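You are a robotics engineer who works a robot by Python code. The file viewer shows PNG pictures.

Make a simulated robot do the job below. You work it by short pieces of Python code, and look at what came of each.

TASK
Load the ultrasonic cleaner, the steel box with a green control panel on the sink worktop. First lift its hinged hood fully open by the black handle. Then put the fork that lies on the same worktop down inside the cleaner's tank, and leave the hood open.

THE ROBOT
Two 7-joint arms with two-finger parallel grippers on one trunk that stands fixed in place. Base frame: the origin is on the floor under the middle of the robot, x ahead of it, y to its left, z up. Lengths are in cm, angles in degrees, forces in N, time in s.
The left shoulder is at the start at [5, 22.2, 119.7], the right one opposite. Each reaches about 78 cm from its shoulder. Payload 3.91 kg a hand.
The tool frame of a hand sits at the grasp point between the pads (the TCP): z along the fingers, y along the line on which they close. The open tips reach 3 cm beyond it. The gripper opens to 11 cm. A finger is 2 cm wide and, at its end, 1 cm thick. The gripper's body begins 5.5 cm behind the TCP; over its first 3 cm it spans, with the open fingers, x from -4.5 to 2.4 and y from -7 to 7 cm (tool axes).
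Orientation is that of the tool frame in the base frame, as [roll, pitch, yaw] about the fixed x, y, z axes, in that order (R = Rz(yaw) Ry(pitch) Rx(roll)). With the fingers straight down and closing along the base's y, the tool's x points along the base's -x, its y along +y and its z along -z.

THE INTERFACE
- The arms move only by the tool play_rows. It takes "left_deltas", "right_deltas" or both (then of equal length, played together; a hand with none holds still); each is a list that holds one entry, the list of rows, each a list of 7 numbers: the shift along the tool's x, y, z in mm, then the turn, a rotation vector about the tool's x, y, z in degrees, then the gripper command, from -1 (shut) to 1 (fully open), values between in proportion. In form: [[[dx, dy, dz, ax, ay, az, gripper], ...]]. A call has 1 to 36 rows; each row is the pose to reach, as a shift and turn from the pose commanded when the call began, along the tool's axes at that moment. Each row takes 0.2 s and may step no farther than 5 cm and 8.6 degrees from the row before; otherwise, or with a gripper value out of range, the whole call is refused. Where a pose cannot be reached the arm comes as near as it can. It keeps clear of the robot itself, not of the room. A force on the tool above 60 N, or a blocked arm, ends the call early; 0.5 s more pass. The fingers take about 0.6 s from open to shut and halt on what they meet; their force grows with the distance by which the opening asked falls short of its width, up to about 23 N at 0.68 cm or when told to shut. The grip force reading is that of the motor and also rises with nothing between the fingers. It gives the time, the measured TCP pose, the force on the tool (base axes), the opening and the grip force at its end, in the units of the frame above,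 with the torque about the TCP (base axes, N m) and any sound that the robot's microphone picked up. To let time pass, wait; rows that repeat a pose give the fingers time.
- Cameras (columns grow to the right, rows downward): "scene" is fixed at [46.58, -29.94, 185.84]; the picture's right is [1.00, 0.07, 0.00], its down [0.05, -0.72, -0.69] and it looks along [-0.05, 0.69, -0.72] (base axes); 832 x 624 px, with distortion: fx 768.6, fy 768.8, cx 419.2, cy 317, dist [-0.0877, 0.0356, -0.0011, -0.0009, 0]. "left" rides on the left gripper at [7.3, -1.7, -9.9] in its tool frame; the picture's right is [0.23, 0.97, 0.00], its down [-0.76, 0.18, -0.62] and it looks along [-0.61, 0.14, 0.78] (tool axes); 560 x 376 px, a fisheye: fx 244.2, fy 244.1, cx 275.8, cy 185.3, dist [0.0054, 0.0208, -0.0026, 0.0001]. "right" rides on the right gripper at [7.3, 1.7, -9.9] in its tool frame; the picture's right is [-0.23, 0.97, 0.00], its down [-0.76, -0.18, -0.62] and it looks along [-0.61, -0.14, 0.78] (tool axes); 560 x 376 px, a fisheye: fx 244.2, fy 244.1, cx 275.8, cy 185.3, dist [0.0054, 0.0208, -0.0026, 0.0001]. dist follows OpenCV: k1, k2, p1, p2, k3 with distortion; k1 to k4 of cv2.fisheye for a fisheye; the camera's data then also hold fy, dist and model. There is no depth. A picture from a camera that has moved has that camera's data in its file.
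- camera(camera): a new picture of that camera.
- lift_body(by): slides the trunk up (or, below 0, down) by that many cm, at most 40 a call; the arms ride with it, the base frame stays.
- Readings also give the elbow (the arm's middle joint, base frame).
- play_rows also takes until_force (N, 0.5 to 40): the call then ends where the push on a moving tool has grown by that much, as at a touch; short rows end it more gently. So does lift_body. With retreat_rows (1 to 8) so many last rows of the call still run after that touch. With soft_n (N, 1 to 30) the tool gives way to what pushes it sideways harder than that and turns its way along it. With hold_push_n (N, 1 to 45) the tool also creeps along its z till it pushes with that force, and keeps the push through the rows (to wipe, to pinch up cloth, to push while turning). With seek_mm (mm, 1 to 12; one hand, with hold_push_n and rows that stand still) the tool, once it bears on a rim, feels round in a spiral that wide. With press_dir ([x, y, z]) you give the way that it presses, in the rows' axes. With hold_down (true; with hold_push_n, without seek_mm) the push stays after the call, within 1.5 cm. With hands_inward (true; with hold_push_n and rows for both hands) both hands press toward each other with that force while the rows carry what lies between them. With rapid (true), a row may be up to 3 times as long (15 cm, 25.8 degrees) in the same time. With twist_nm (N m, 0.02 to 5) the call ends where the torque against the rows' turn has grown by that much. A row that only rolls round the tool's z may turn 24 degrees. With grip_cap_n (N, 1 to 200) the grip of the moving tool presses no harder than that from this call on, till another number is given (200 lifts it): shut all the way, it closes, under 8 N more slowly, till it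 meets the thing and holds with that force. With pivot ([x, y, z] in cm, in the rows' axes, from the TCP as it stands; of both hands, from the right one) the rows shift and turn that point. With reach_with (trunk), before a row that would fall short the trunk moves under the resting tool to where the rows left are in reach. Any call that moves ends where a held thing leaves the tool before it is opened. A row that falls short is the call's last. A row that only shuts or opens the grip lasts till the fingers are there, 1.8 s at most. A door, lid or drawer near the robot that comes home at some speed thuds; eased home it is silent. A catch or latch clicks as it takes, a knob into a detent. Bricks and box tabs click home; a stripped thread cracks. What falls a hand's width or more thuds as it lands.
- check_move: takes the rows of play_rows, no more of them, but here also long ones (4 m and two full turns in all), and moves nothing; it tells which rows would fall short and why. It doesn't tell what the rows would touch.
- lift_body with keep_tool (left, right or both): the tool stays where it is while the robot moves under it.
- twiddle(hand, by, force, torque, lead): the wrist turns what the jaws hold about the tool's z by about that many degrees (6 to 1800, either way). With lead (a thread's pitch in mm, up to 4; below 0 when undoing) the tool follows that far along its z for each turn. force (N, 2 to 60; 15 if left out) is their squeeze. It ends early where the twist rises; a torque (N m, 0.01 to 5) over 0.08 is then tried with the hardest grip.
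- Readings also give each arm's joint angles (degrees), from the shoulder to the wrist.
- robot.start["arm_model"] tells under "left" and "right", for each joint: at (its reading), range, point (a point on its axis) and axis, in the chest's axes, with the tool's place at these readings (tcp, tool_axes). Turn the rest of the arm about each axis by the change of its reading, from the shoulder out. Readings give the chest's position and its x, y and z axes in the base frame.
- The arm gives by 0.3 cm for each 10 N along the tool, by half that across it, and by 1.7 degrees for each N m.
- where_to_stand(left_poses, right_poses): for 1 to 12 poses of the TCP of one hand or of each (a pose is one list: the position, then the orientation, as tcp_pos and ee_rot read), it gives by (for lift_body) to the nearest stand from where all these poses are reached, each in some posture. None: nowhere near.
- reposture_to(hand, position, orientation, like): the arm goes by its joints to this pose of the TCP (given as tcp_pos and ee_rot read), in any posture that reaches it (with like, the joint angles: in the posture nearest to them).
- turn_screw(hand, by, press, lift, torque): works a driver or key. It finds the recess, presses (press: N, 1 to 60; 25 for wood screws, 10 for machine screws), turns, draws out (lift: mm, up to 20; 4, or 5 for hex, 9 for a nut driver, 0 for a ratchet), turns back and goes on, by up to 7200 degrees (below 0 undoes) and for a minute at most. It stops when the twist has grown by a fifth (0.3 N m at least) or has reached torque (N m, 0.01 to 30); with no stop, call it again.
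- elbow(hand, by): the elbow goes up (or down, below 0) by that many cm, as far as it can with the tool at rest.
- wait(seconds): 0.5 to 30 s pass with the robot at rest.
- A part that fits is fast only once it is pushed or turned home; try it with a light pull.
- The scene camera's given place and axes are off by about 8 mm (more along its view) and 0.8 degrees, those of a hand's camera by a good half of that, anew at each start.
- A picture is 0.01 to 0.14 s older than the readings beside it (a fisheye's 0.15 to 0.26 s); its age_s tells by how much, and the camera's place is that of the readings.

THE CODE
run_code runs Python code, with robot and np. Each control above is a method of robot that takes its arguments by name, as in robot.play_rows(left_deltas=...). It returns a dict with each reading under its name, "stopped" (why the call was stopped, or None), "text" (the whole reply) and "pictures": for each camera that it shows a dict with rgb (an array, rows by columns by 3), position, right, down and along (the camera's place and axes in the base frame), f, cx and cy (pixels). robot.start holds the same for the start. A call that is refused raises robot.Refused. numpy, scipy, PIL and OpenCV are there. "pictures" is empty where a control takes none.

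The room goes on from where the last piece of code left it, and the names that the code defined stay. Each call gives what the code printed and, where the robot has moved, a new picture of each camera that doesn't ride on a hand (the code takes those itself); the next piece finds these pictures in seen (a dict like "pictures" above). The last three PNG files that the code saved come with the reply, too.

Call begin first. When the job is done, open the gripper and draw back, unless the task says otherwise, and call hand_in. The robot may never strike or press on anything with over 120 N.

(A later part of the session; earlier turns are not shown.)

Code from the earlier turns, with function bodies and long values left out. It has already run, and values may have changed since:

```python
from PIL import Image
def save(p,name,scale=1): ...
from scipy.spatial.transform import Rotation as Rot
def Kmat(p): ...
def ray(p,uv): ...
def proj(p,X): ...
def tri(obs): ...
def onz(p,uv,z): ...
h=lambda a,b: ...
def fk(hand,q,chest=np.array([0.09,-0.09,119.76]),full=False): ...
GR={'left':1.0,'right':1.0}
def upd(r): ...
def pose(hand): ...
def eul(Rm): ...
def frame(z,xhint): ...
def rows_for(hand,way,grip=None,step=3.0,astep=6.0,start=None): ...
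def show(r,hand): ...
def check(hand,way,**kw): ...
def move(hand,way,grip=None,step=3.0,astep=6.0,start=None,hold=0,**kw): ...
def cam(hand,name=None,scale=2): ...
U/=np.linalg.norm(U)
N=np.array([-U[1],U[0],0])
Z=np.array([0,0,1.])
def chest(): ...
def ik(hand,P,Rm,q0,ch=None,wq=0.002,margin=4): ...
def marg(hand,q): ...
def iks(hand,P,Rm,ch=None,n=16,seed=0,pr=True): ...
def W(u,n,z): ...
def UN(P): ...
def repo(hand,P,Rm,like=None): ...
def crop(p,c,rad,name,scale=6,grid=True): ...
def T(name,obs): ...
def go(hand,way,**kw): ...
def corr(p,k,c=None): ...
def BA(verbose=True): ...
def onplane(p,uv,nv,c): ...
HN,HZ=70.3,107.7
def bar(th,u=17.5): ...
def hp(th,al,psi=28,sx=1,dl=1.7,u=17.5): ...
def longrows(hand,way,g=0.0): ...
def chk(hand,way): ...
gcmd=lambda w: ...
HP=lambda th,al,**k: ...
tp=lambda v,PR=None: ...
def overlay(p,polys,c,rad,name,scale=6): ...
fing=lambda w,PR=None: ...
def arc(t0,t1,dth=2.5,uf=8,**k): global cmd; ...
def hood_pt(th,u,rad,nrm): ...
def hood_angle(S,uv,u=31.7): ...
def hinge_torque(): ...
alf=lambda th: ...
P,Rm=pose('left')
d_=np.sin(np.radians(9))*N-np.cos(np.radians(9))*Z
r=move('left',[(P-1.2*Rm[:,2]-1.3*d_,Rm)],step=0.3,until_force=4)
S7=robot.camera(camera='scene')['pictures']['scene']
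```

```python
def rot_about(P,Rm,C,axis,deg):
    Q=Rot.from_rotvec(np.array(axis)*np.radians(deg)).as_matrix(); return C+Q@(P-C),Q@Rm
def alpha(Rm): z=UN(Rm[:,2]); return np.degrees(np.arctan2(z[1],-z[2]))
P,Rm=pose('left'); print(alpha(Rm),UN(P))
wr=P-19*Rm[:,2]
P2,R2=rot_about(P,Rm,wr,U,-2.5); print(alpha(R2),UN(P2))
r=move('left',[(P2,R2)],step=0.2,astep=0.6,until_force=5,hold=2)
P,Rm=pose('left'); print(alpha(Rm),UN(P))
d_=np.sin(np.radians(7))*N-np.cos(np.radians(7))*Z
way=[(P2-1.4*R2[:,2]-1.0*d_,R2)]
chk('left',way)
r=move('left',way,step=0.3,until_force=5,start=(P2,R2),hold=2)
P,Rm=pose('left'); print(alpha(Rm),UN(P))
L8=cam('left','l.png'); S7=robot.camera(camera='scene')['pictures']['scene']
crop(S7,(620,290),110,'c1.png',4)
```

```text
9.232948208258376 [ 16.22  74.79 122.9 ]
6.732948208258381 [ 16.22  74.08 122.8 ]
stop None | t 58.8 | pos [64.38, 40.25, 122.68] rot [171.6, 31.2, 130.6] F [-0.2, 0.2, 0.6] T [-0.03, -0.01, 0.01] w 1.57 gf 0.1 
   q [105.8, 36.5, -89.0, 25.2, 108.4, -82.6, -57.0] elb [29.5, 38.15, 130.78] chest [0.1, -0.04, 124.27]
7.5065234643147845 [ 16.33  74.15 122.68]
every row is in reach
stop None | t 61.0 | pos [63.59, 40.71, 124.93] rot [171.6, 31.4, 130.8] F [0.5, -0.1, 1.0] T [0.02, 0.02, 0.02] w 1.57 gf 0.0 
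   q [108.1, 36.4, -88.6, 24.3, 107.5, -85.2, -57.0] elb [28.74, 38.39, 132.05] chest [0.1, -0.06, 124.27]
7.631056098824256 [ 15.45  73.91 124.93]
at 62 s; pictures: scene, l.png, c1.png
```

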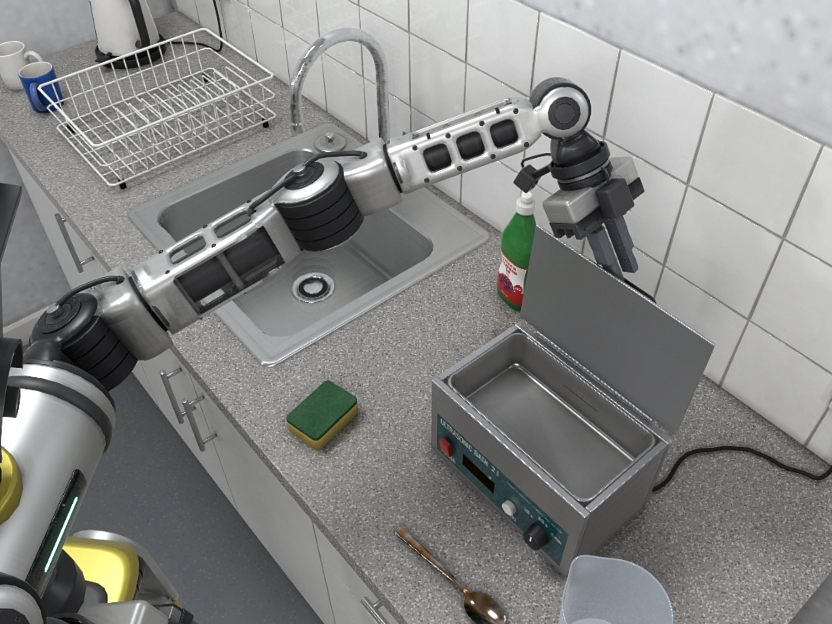

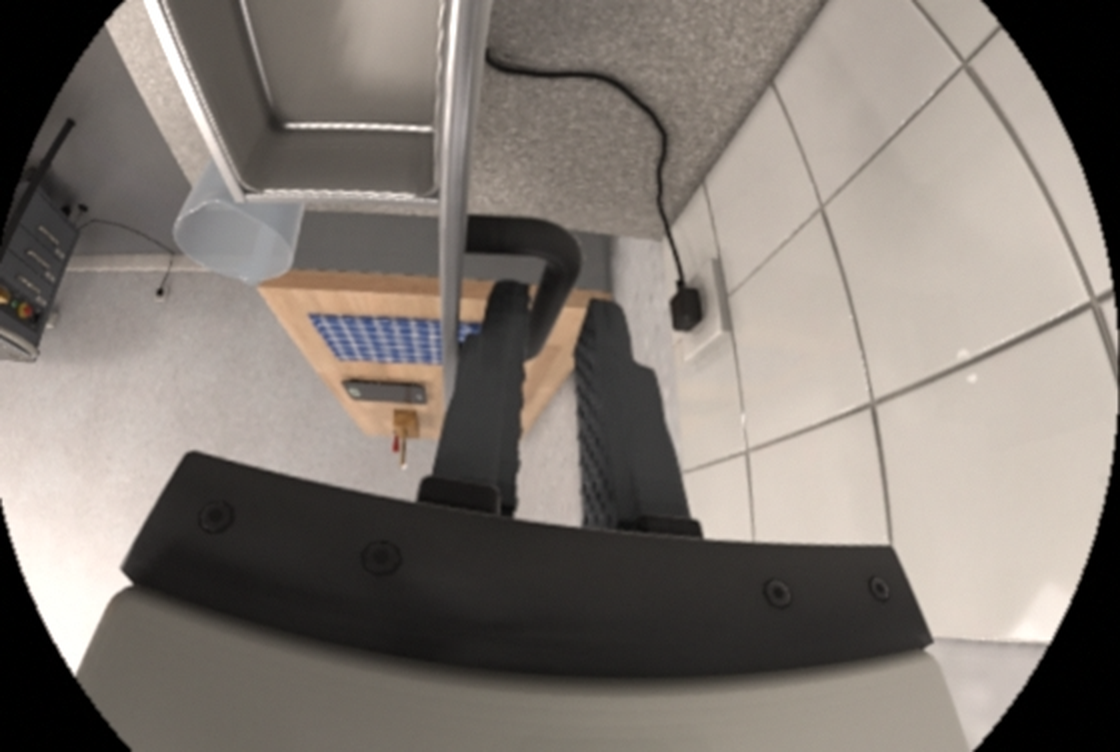

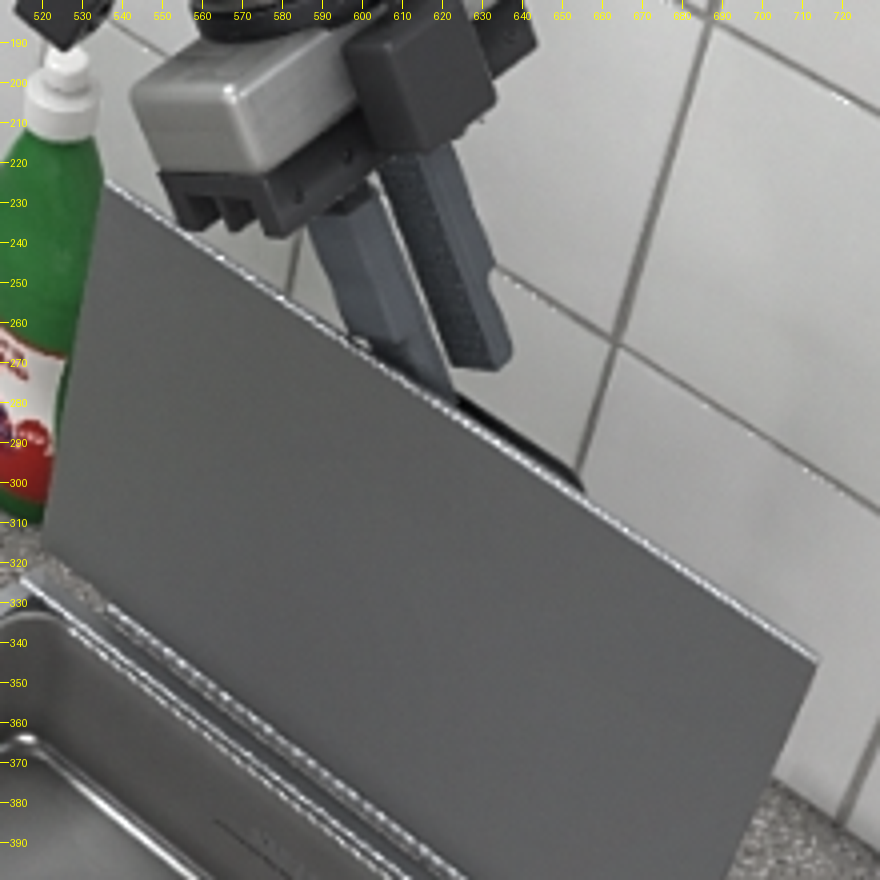

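```python
def find_corner(S,guess_th):
    return proj(corr(S,'s'),hood_pt(guess_th,31.7,16.35,0.1))[0]
print(hood_angle(S7,(714,344)))
P,Rm=pose('left')
rows=rows_for('left',[(P-0.6*Rm[:,2],Rm)],step=0.2)
rows+= [rows[-1][:6]+[gcmd(w)] for w in (1.2,1.2,0.8,0.8,0.4,0.4,0.0,0.0)]
r=upd(robot.play_rows(left_deltas=[rows],until_force=4)); GR['left']=-1; show(r,'left')
L8=cam('left','l.png'); S7=robot.camera(camera='scene')['pictures']['scene']
crop(S7,(620,290),110,'c1.png',4)
P,Rm=pose('left'); print(alpha(Rm),UN(P))
```

```text
(np.float64(94.5), np.float64(2.0))
stop None | t 64.2 | pos [63.46, 40.88, 125.4] rot [171.6, 31.3, 130.7] F [-0.4, 0.0, -0.7] T [0.03, 0.02, -0.01] w 0.0 gf 8.6 
   q [108.7, 36.4, -88.4, 23.9, 107.3, -85.8, -57.2] elb [28.79, 38.05, 132.34] chest [0.1, -0.05, 124.27]
7.568558161620029 [ 15.24  73.93 125.4 ]
at 65 s; pictures: scene, l.png, c1.png
```

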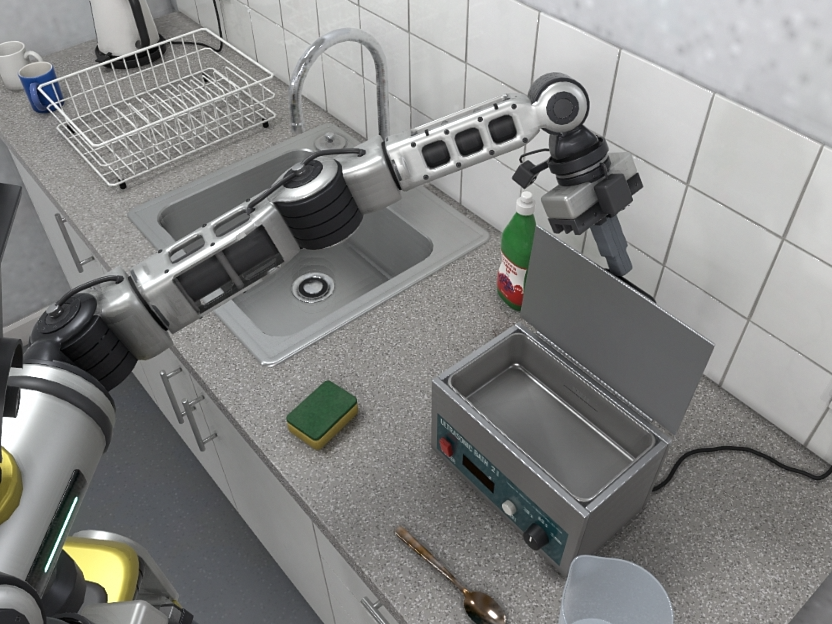

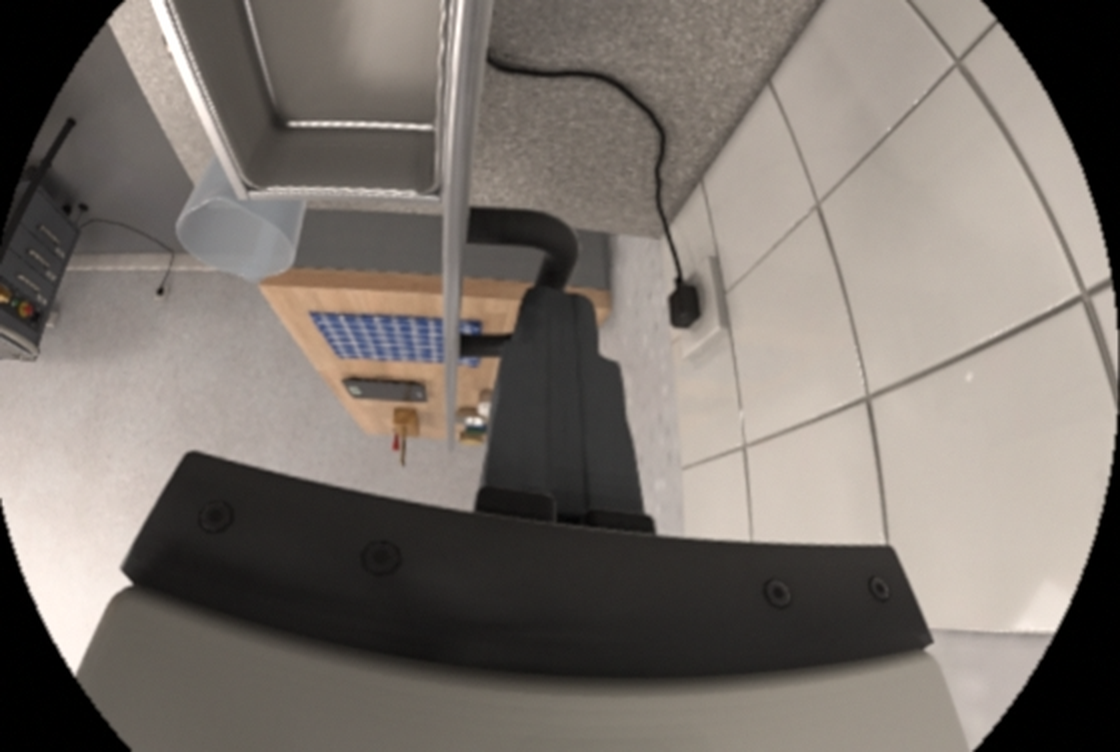

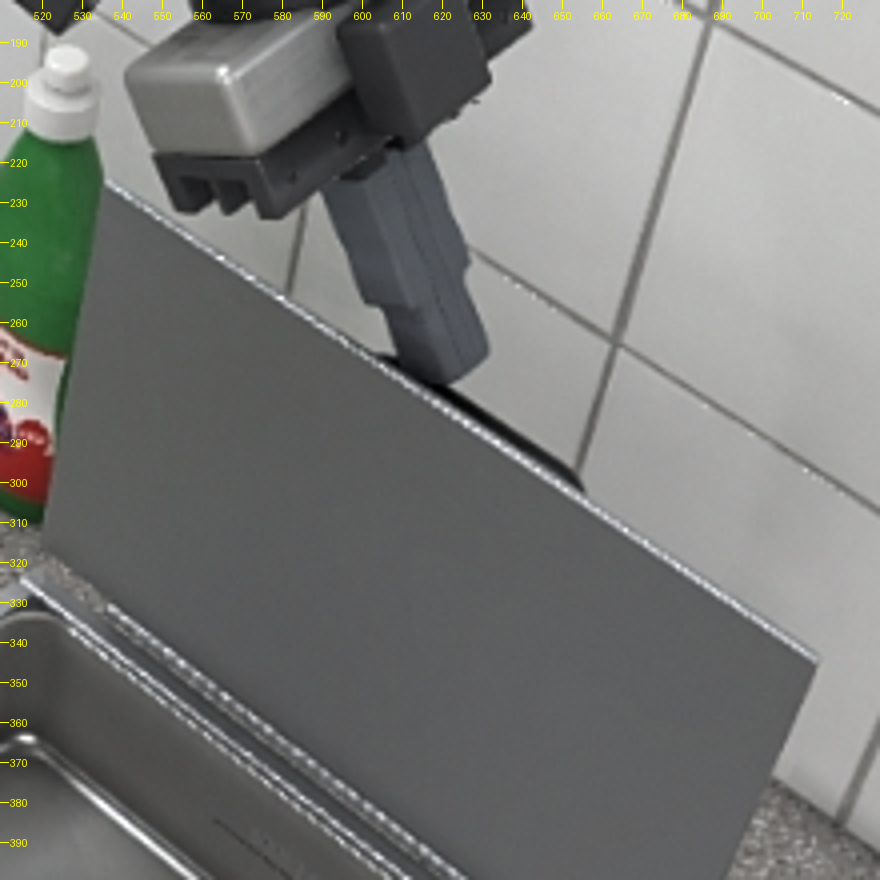

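```python
def PP(th,beta=116,s=0.0,psi=38,yb=-0.35,u=16.6):
    a=np.radians(beta-th);p=np.radians(psi)
    d=np.sin(a)*N-np.cos(a)*Z
    Rm=frame(np.cos(p)*d+np.sin(p)*U,-U)
    C=bar(th,u)-(0.5+s)*d
    return C-3*Rm[:,2]-1*Rm[:,0]-yb*Rm[:,1],Rm
P,Rm=pose('left'); print(UN(P),UN(PP(93.7,101.3,0.55,31,-0.13,16.0)[0]))
way=[PP(93.7,101.3+14.7*s,0.65,31+7*s,-0.13-0.22*s,16+0.6*s) for s in np.linspace(0.2,1,5)]
chk('left',way+[PP(t) for t in range(96,113)])
r=move('left',way,until_force=3,hold=1)
L8=cam('left','l.png'); S7=robot.camera(camera='scene')['pictures']['scene']
crop(S7,(620,290),110,'c1.png',4)
P,Rm=pose('left'); print(alpha(Rm),UN(P),UN(way[-1][0]))
```

```text
[ 15.24  73.93 125.4 ] [ 15.31  73.92 125.44]
left hand would fall short: row 16, 17, 18, 19, 20, 21, 22 (row 16: the arm is stretched; short by 0.3 cm and 1.0 degrees; no clear posture reaches the last pose from here; it does with the tool turned by [16.0, -18.0, 18.0] degrees about the base axes; with reach_with the robot looks for a place from which the rows are in reach)
stop None | t 66.2 | pos [62.98, 40.07, 125.46] rot [152.6, 34.8, 117.6] F [-0.2, -0.3, 0.3] T [0.01, -0.02, 0.0] w 0.0 gf 8.1 
   q [106.7, 53.4, -87.2, 58.0, 101.2, -67.2, -49.1] elb [23.62, 45.01, 129.8] chest [0.1, -0.05, 124.27]
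21.94655406491932 [ 15.48  73.02 125.46] [ 15.54  73.09 125.27]
at 67 s; pictures: scene, l.png, c1.png
```

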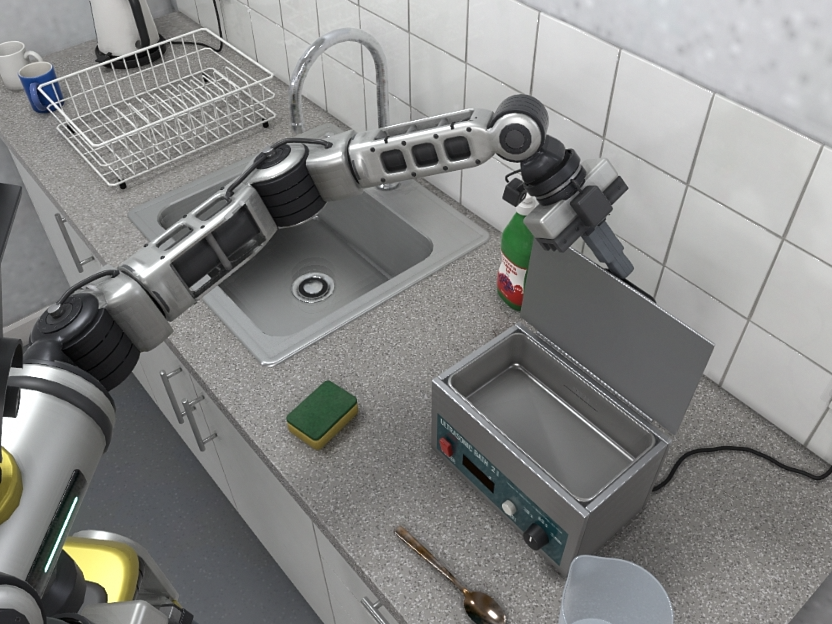

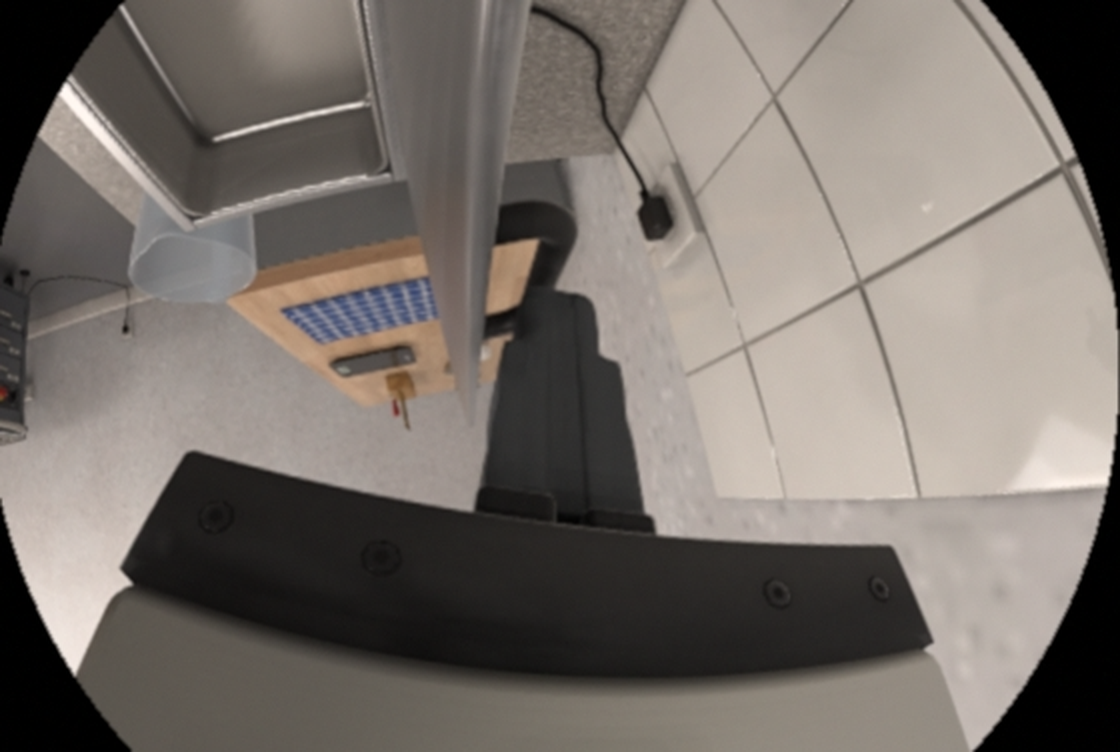

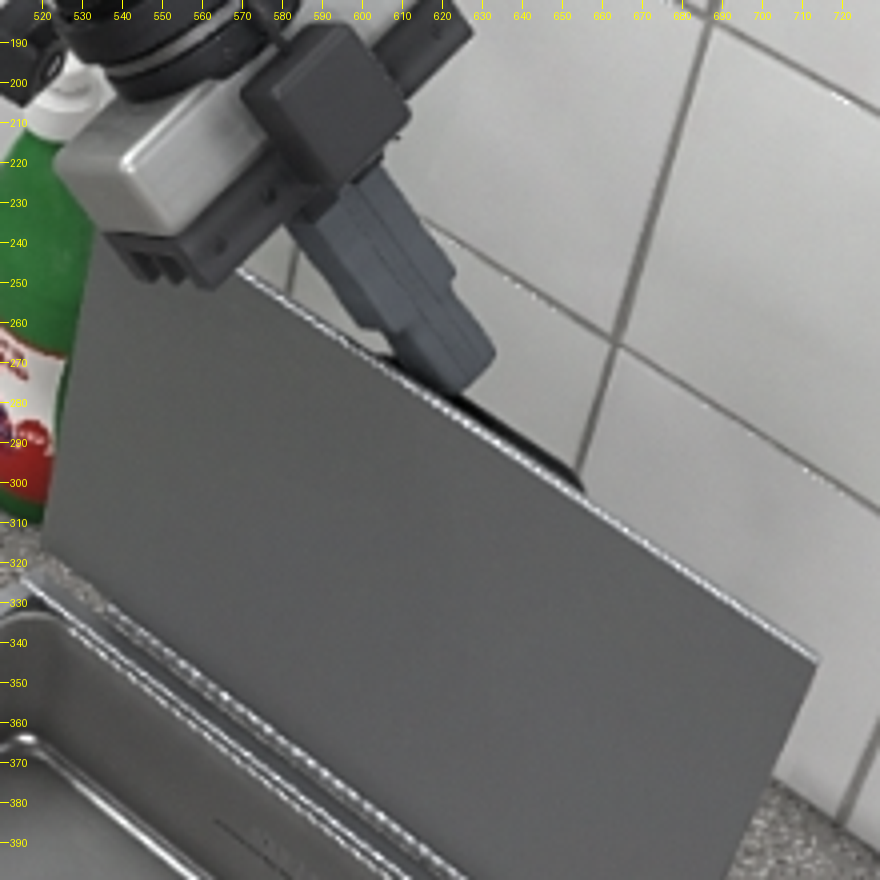

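```python
def report(r):
    r2=upd(robot.wait(seconds=1.0)); print('F',UN(r2['left_ft_force']),'T',UN(r2['left_ft_torque']))
    for t in (r['text'],r2['text']):
        for ln in t.split('\n'):
            if any(k in ln for k in('sound','hear','thud','click','stopped')): print(ln)
way=[PP(94.5,s=0.35),PP(95.5,s=0.1)]+[PP(t,s=0.05) for t in np.arange(96.5,100.6,1)]
r=move('left',way,until_force=3,step=0.3,hold=1); report(r)
L8=cam('left','l.png'); S7=robot.camera(camera='scene')['pictures']['scene']
crop(S7,(630,290),110,'c1.png',4)
P,Rm=pose('left'); print(alpha(Rm),UN(P),UN(way[-1][0]))
```

```text
stop stopped in row 6 (left hand): the force on the tool changed by as much as was asked; the commanded pose now lies on the row's line, as far along as the tool got | t 68.4 | pos [63.29, 40.43, 124.85] rot [153.8, 35.1, 118.9] F [0.0, 0.3, -0.2] T [0.05, -0.04, 0.0] w 0.0 gf 8.1 
   q [105.7, 52.6, -86.8, 55.9, 101.7, -67.3, -49.8] elb [24.21, 44.86, 129.73] chest [0.1, -0.05, 124.27]
F [ 0.21  0.21 -0.3 ] T [-0.02 -0.02 -0.01]
stopped in row 6 (left hand): the force on the tool changed by as much as was asked; the commanded pose now lies on the row's line, as far along as the tool got
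21.3501403921865 [ 15.44  73.49 124.88] [ 15.54  75.32 124.24]
at 70 s; pictures: scene, l.png, c1.png
```

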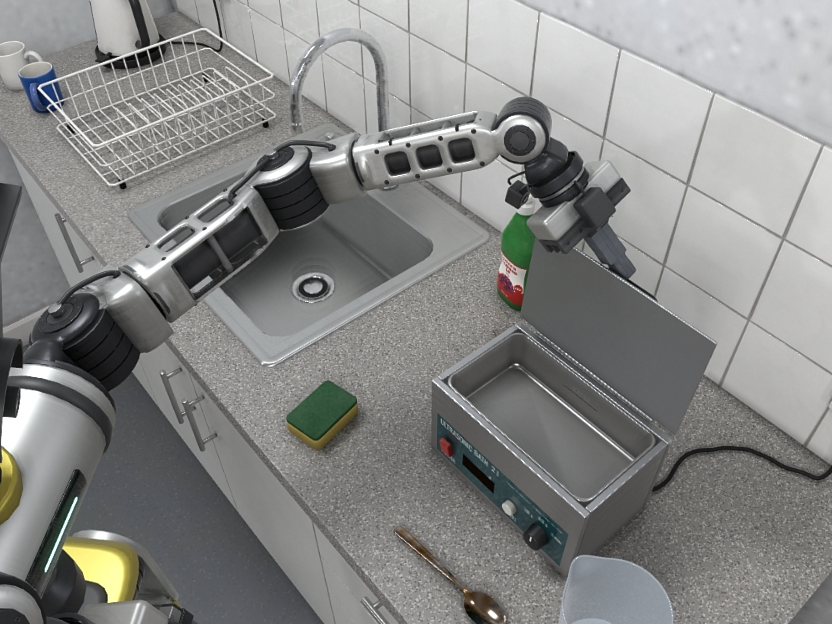

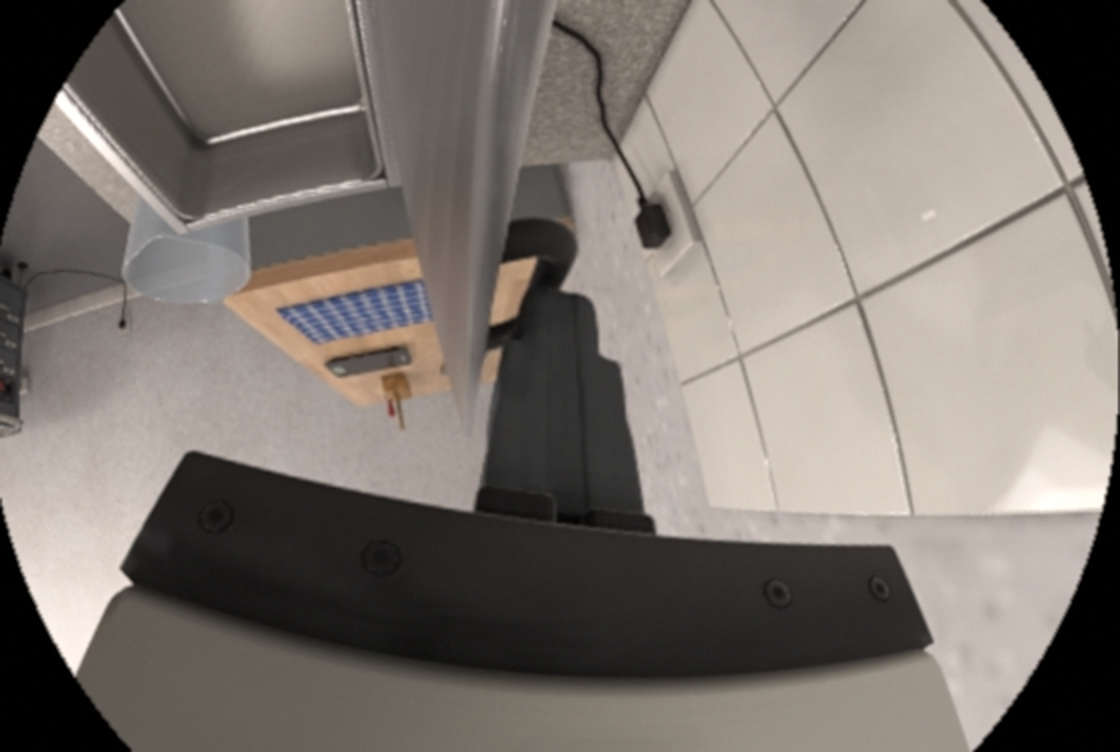

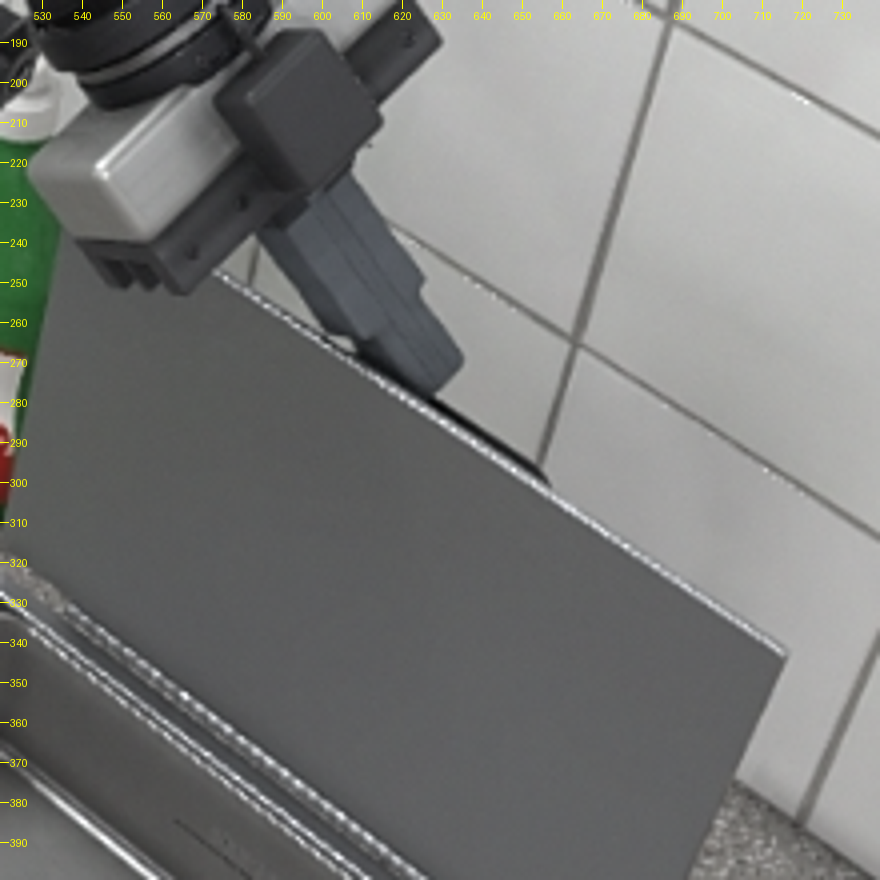

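```python
P,Rm=pose('left')
for t,s in [(95,0.2),(95,0.1),(95.3,0.2)]: print(UN(PP(t,s=s)[0]))
way=[PP(t,s=0.1) for t in np.arange(96,102.1,1)]
r=move('left',way,until_force=5,step=0.3,hold=1); report(r)
L8=cam('left','l.png'); S7=robot.camera(camera='scene')['pictures']['scene']
crop(S7,(630,290),110,'c1.png',4)
P,Rm=pose('left'); print(alpha(Rm),UN(P),UN(way[-1][0]))
```

```text
[ 15.54  73.65 124.78]
[ 15.54  73.69 124.69]
[ 15.54  73.74 124.77]
stop None | t 73.0 | pos [64.94, 41.66, 124.44] rot [162.4, 36.8, 123.4] F [-1.5, -0.3, 2.7] T [-0.1, 0.06, -0.02] w 0.0 gf 8.1 
   q [104.7, 42.4, -83.9, 32.6, 107.1, -75.8, -60.2] elb [27.27, 40.8, 130.34] chest [-0.07, 0.02, 124.24]
F [-0.4  -2.41  1.7 ] T [-0.07 -0.   -0.02]
13.930092019043972 [ 15.71  75.54 124.44] [ 15.54  75.73 124.15]
at 75 s; pictures: scene, l.png, c1.png
```

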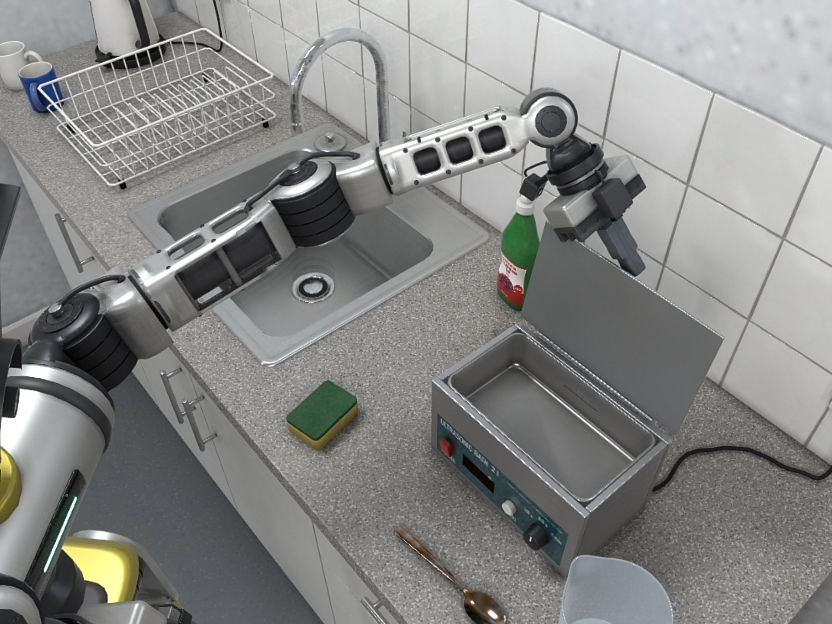

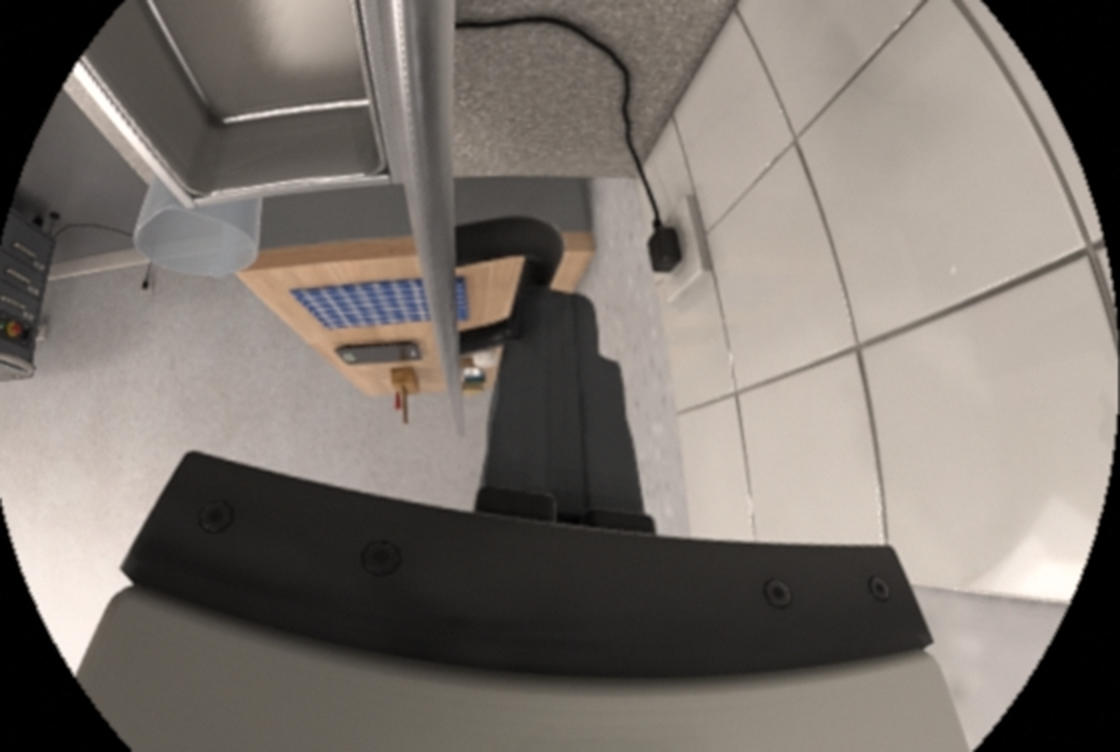

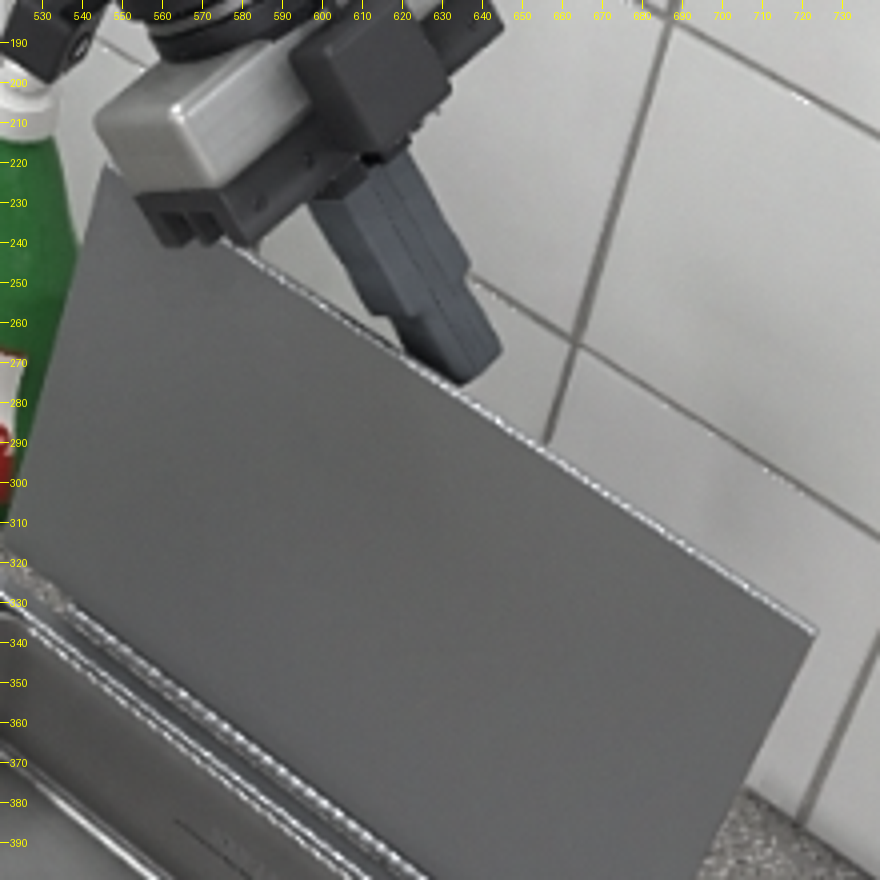

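```python
print(hood_angle(S7,(723.5,337)),hood_angle(S7,(546,221),5.05))
Sprev=S7
r=move('left',[PP(t,s=0.0) for t in (102.5,103,103.5)],until_force=3,step=0.2,hold=1,start=PP(102,s=0.1)); report(r)
S7=robot.camera(camera='scene')['pictures']['scene']; L9=cam('left')
a=crop(Sprev,(710,340),25,None,10); b=crop(S7,(710,340),25,None,10)
im=Image.new('RGB',(1000,500)); im.paste(a,(0,0)); im.paste(b,(500,0)); im.save('c1.png')
save(L9,'l.png',2)
P,Rm=pose('left'); print(alpha(Rm),UN(P))
```

```text
(np.float64(101.25), np.float64(2.2)) (np.float64(98.75), np.float64(1.4))
stop stopped in row 5 (left hand): the force on the tool changed by as much as was asked; the commanded pose now lies on the row's line, as far along as the tool got | t 76.0 | pos [65.13, 41.92, 124.4] rot [164.5, 37.2, 124.8] F [-2.9, -1.5, 2.9] T [-0.08, 0.07, -0.06] w 0.0 gf 8.2 
   q [104.7, 39.8, -83.2, 26.9, 107.8, -78.0, -62.3] elb [28.31, 39.56, 130.8] chest [-0.1, -0.0, 124.24]
F [-1.16 -4.04  3.2 ] T [-0.13  0.01 -0.05]
stopped in row 5 (left hand): the force on the tool changed by as much as was asked; the commanded pose now lies on the row's line, as far along as the tool got
12.202046057625138 [ 15.66  75.85 124.4 ]
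at 78 s; pictures: scene, c1.png, l.png
```

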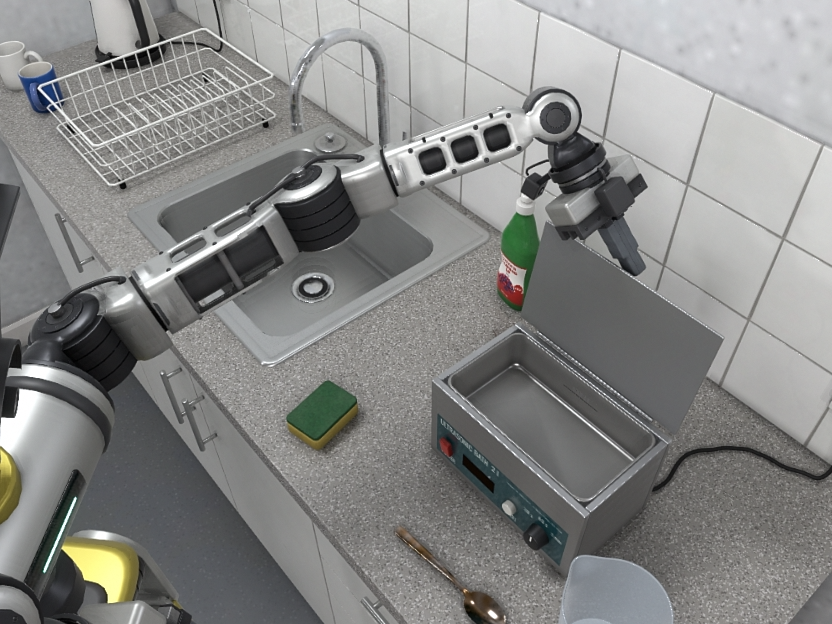

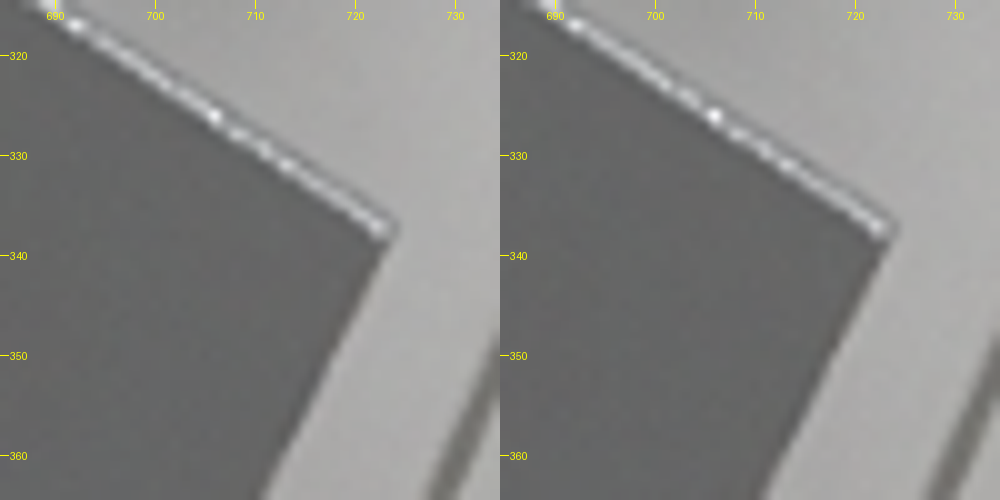

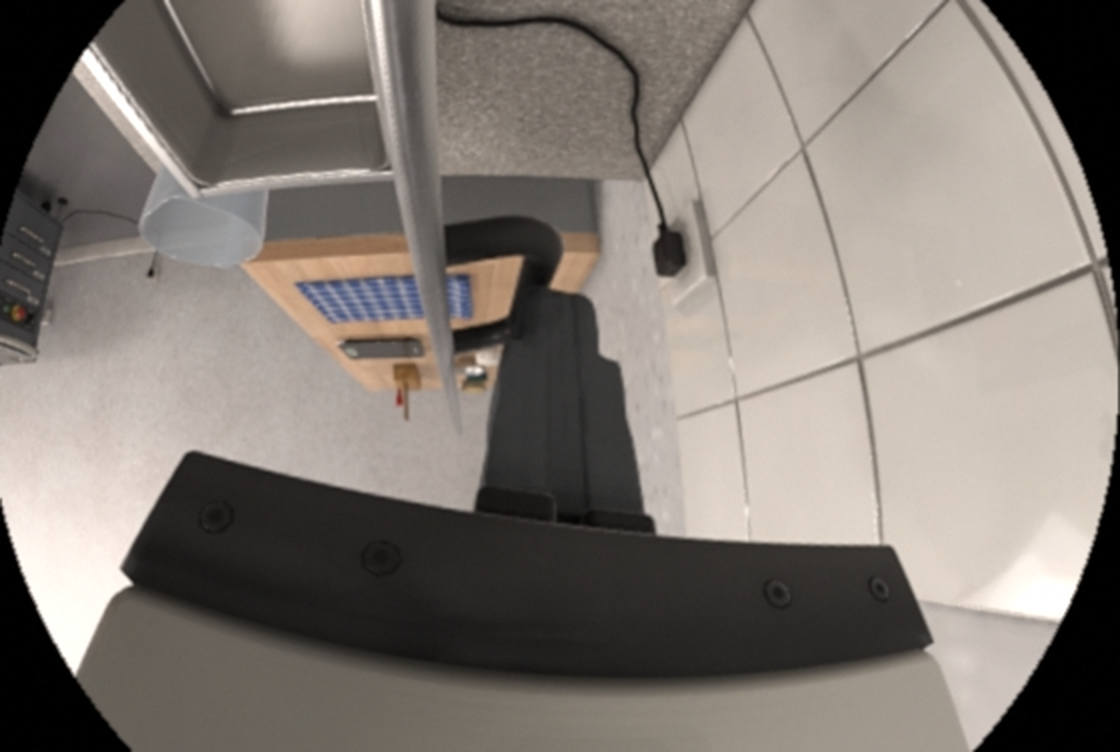

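```python
P,Rm=pose('left')
P1=P-2.5*Rm[:,2]+0.3*Z
P2,R2=rot_about(P-6.5*Rm[:,2]+0.8*Z,Rm,P-3.5*Rm[:,2],U,8)
r=go('left',[(P1,Rm),(P2,R2)],step=0.7,until_force=8)
S7=robot.camera(camera='scene')['pictures']['scene']; L9=cam('left','l.png')
crop(S7,(600,370),160,'c1.png',3)
P,Rm=pose('left'); print(alpha(Rm),UN(P))
```

```text
11 every row is in reach
stop None | t 80.8 | pos [61.22, 43.81, 130.17] rot [154.7, 35.2, 119.4] F [-0.6, 0.5, -0.9] T [-0.02, -0.01, 0.01] w 0.0 gf 8.6 
   q [110.9, 51.6, -82.9, 47.5, 101.2, -77.4, -55.1] elb [23.6, 44.24, 131.77] chest [-0.02, 0.04, 124.24]
20.591813959892843 [ 11.57  74.39 130.17]
at 81 s; pictures: scene, l.png, c1.png
```

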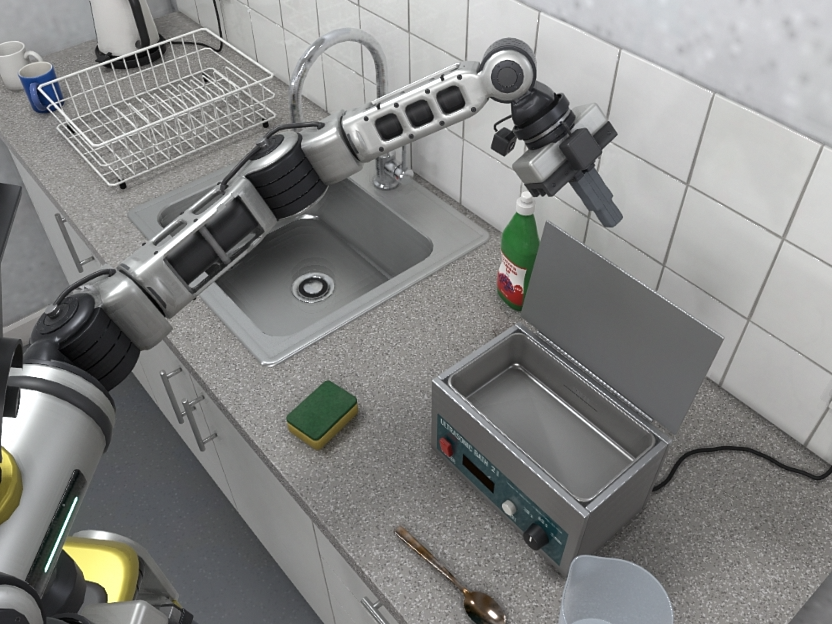

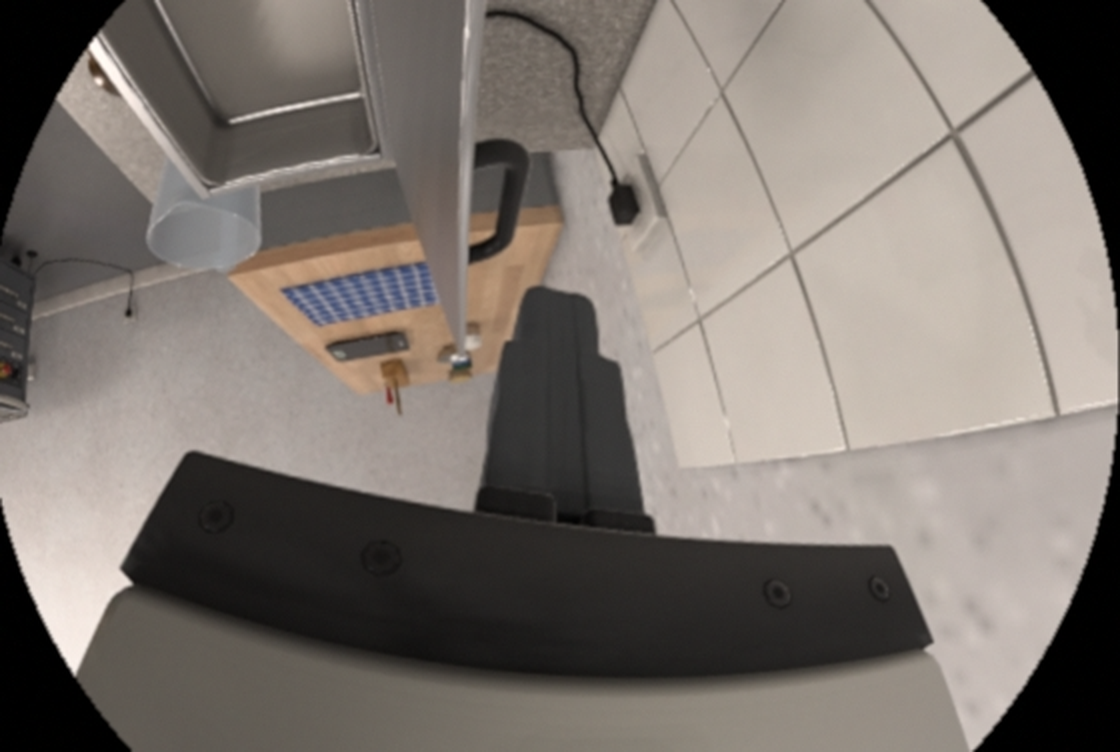

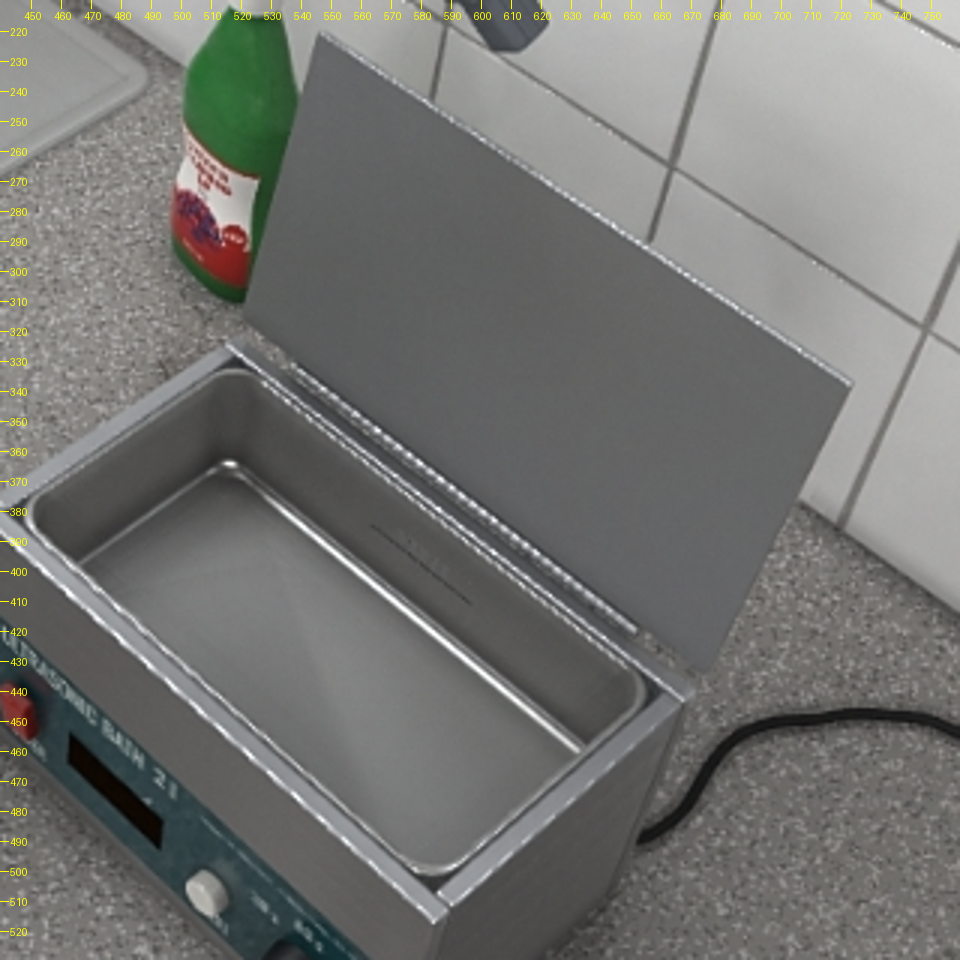

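```python
Sc=corr(S7,'s')
for n,uv in dict(left=(480,353),back=(585,384),right=(622,474),front=(515,443)).items(): print(n,UN(onz(Sc,uv,107.4)))
print('floor corner',[UN(onplane(Sc,(516,364),N,n)) for n in (67.5,68,68.5)])
print('tri',UN(tri([(Sc,(516,364))]*1+[(corr(L9,'l'),(1,1))])[0]) if False else '')
print('floor edge right (left cam)',[UN(onplane(corr(L9,'l'),h(295,106),U,u)) for u in (29,29.5,30)])
Rv=frame(W(0.3,0.35,-1),-U)
r=go('left',[(W(-5,69,130),frame(W(0.5,0.4,-1),-U)),(W(-7,70,118),Rv)],grip=gcmd(6))
r=upd(robot.lift_body(by=-11)); show(r,'left')
L10=cam('left','l.png')
```

```text
left [  5.82  61.76 107.4 ]
back [ 18.69  68.64 107.4 ]
right [ 30.86  61.71 107.4 ]
front [ 19.36  55.07 107.4 ]
floor corner [array([  7.57,  67.5 , 102.3 ]), array([  7.16,  68.  , 101.54]), array([  6.75,  68.5 , 100.79])]
tri 
floor edge right (left cam) [array([ 29.  ,  62.73, 102.02]), array([ 29.5 ,  62.57, 101.5 ]), array([ 30.  ,  62.41, 100.98])]
11 every row is in reach
stop None | t 84.0 | pos [45.3, 54.13, 117.76] rot [159.9, 15.5, 128.9] F [-0.4, 0.4, -0.8] T [-0.01, -0.01, 0.02] w 5.98 gf 0.1 
   q [106.4, 84.0, -87.8, 83.8, 88.6, -83.3, -48.7] elb [10.22, 51.6, 125.97] chest [0.07, -0.01, 124.25]
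stop None | t 85.8 | pos [45.27, 53.97, 106.91] rot [159.7, 15.1, 128.7] F [0.8, 0.0, 0.2] T [0.05, 0.0, 0.02] w 5.98 gf 0.2 
   q [112.9, 83.9, -94.8, 84.0, 88.9, -82.9, -48.5] elb [10.1, 51.44, 114.99] chest [0.04, -0.03, 113.24]
at 86 s; pictures: scene, l.png
```

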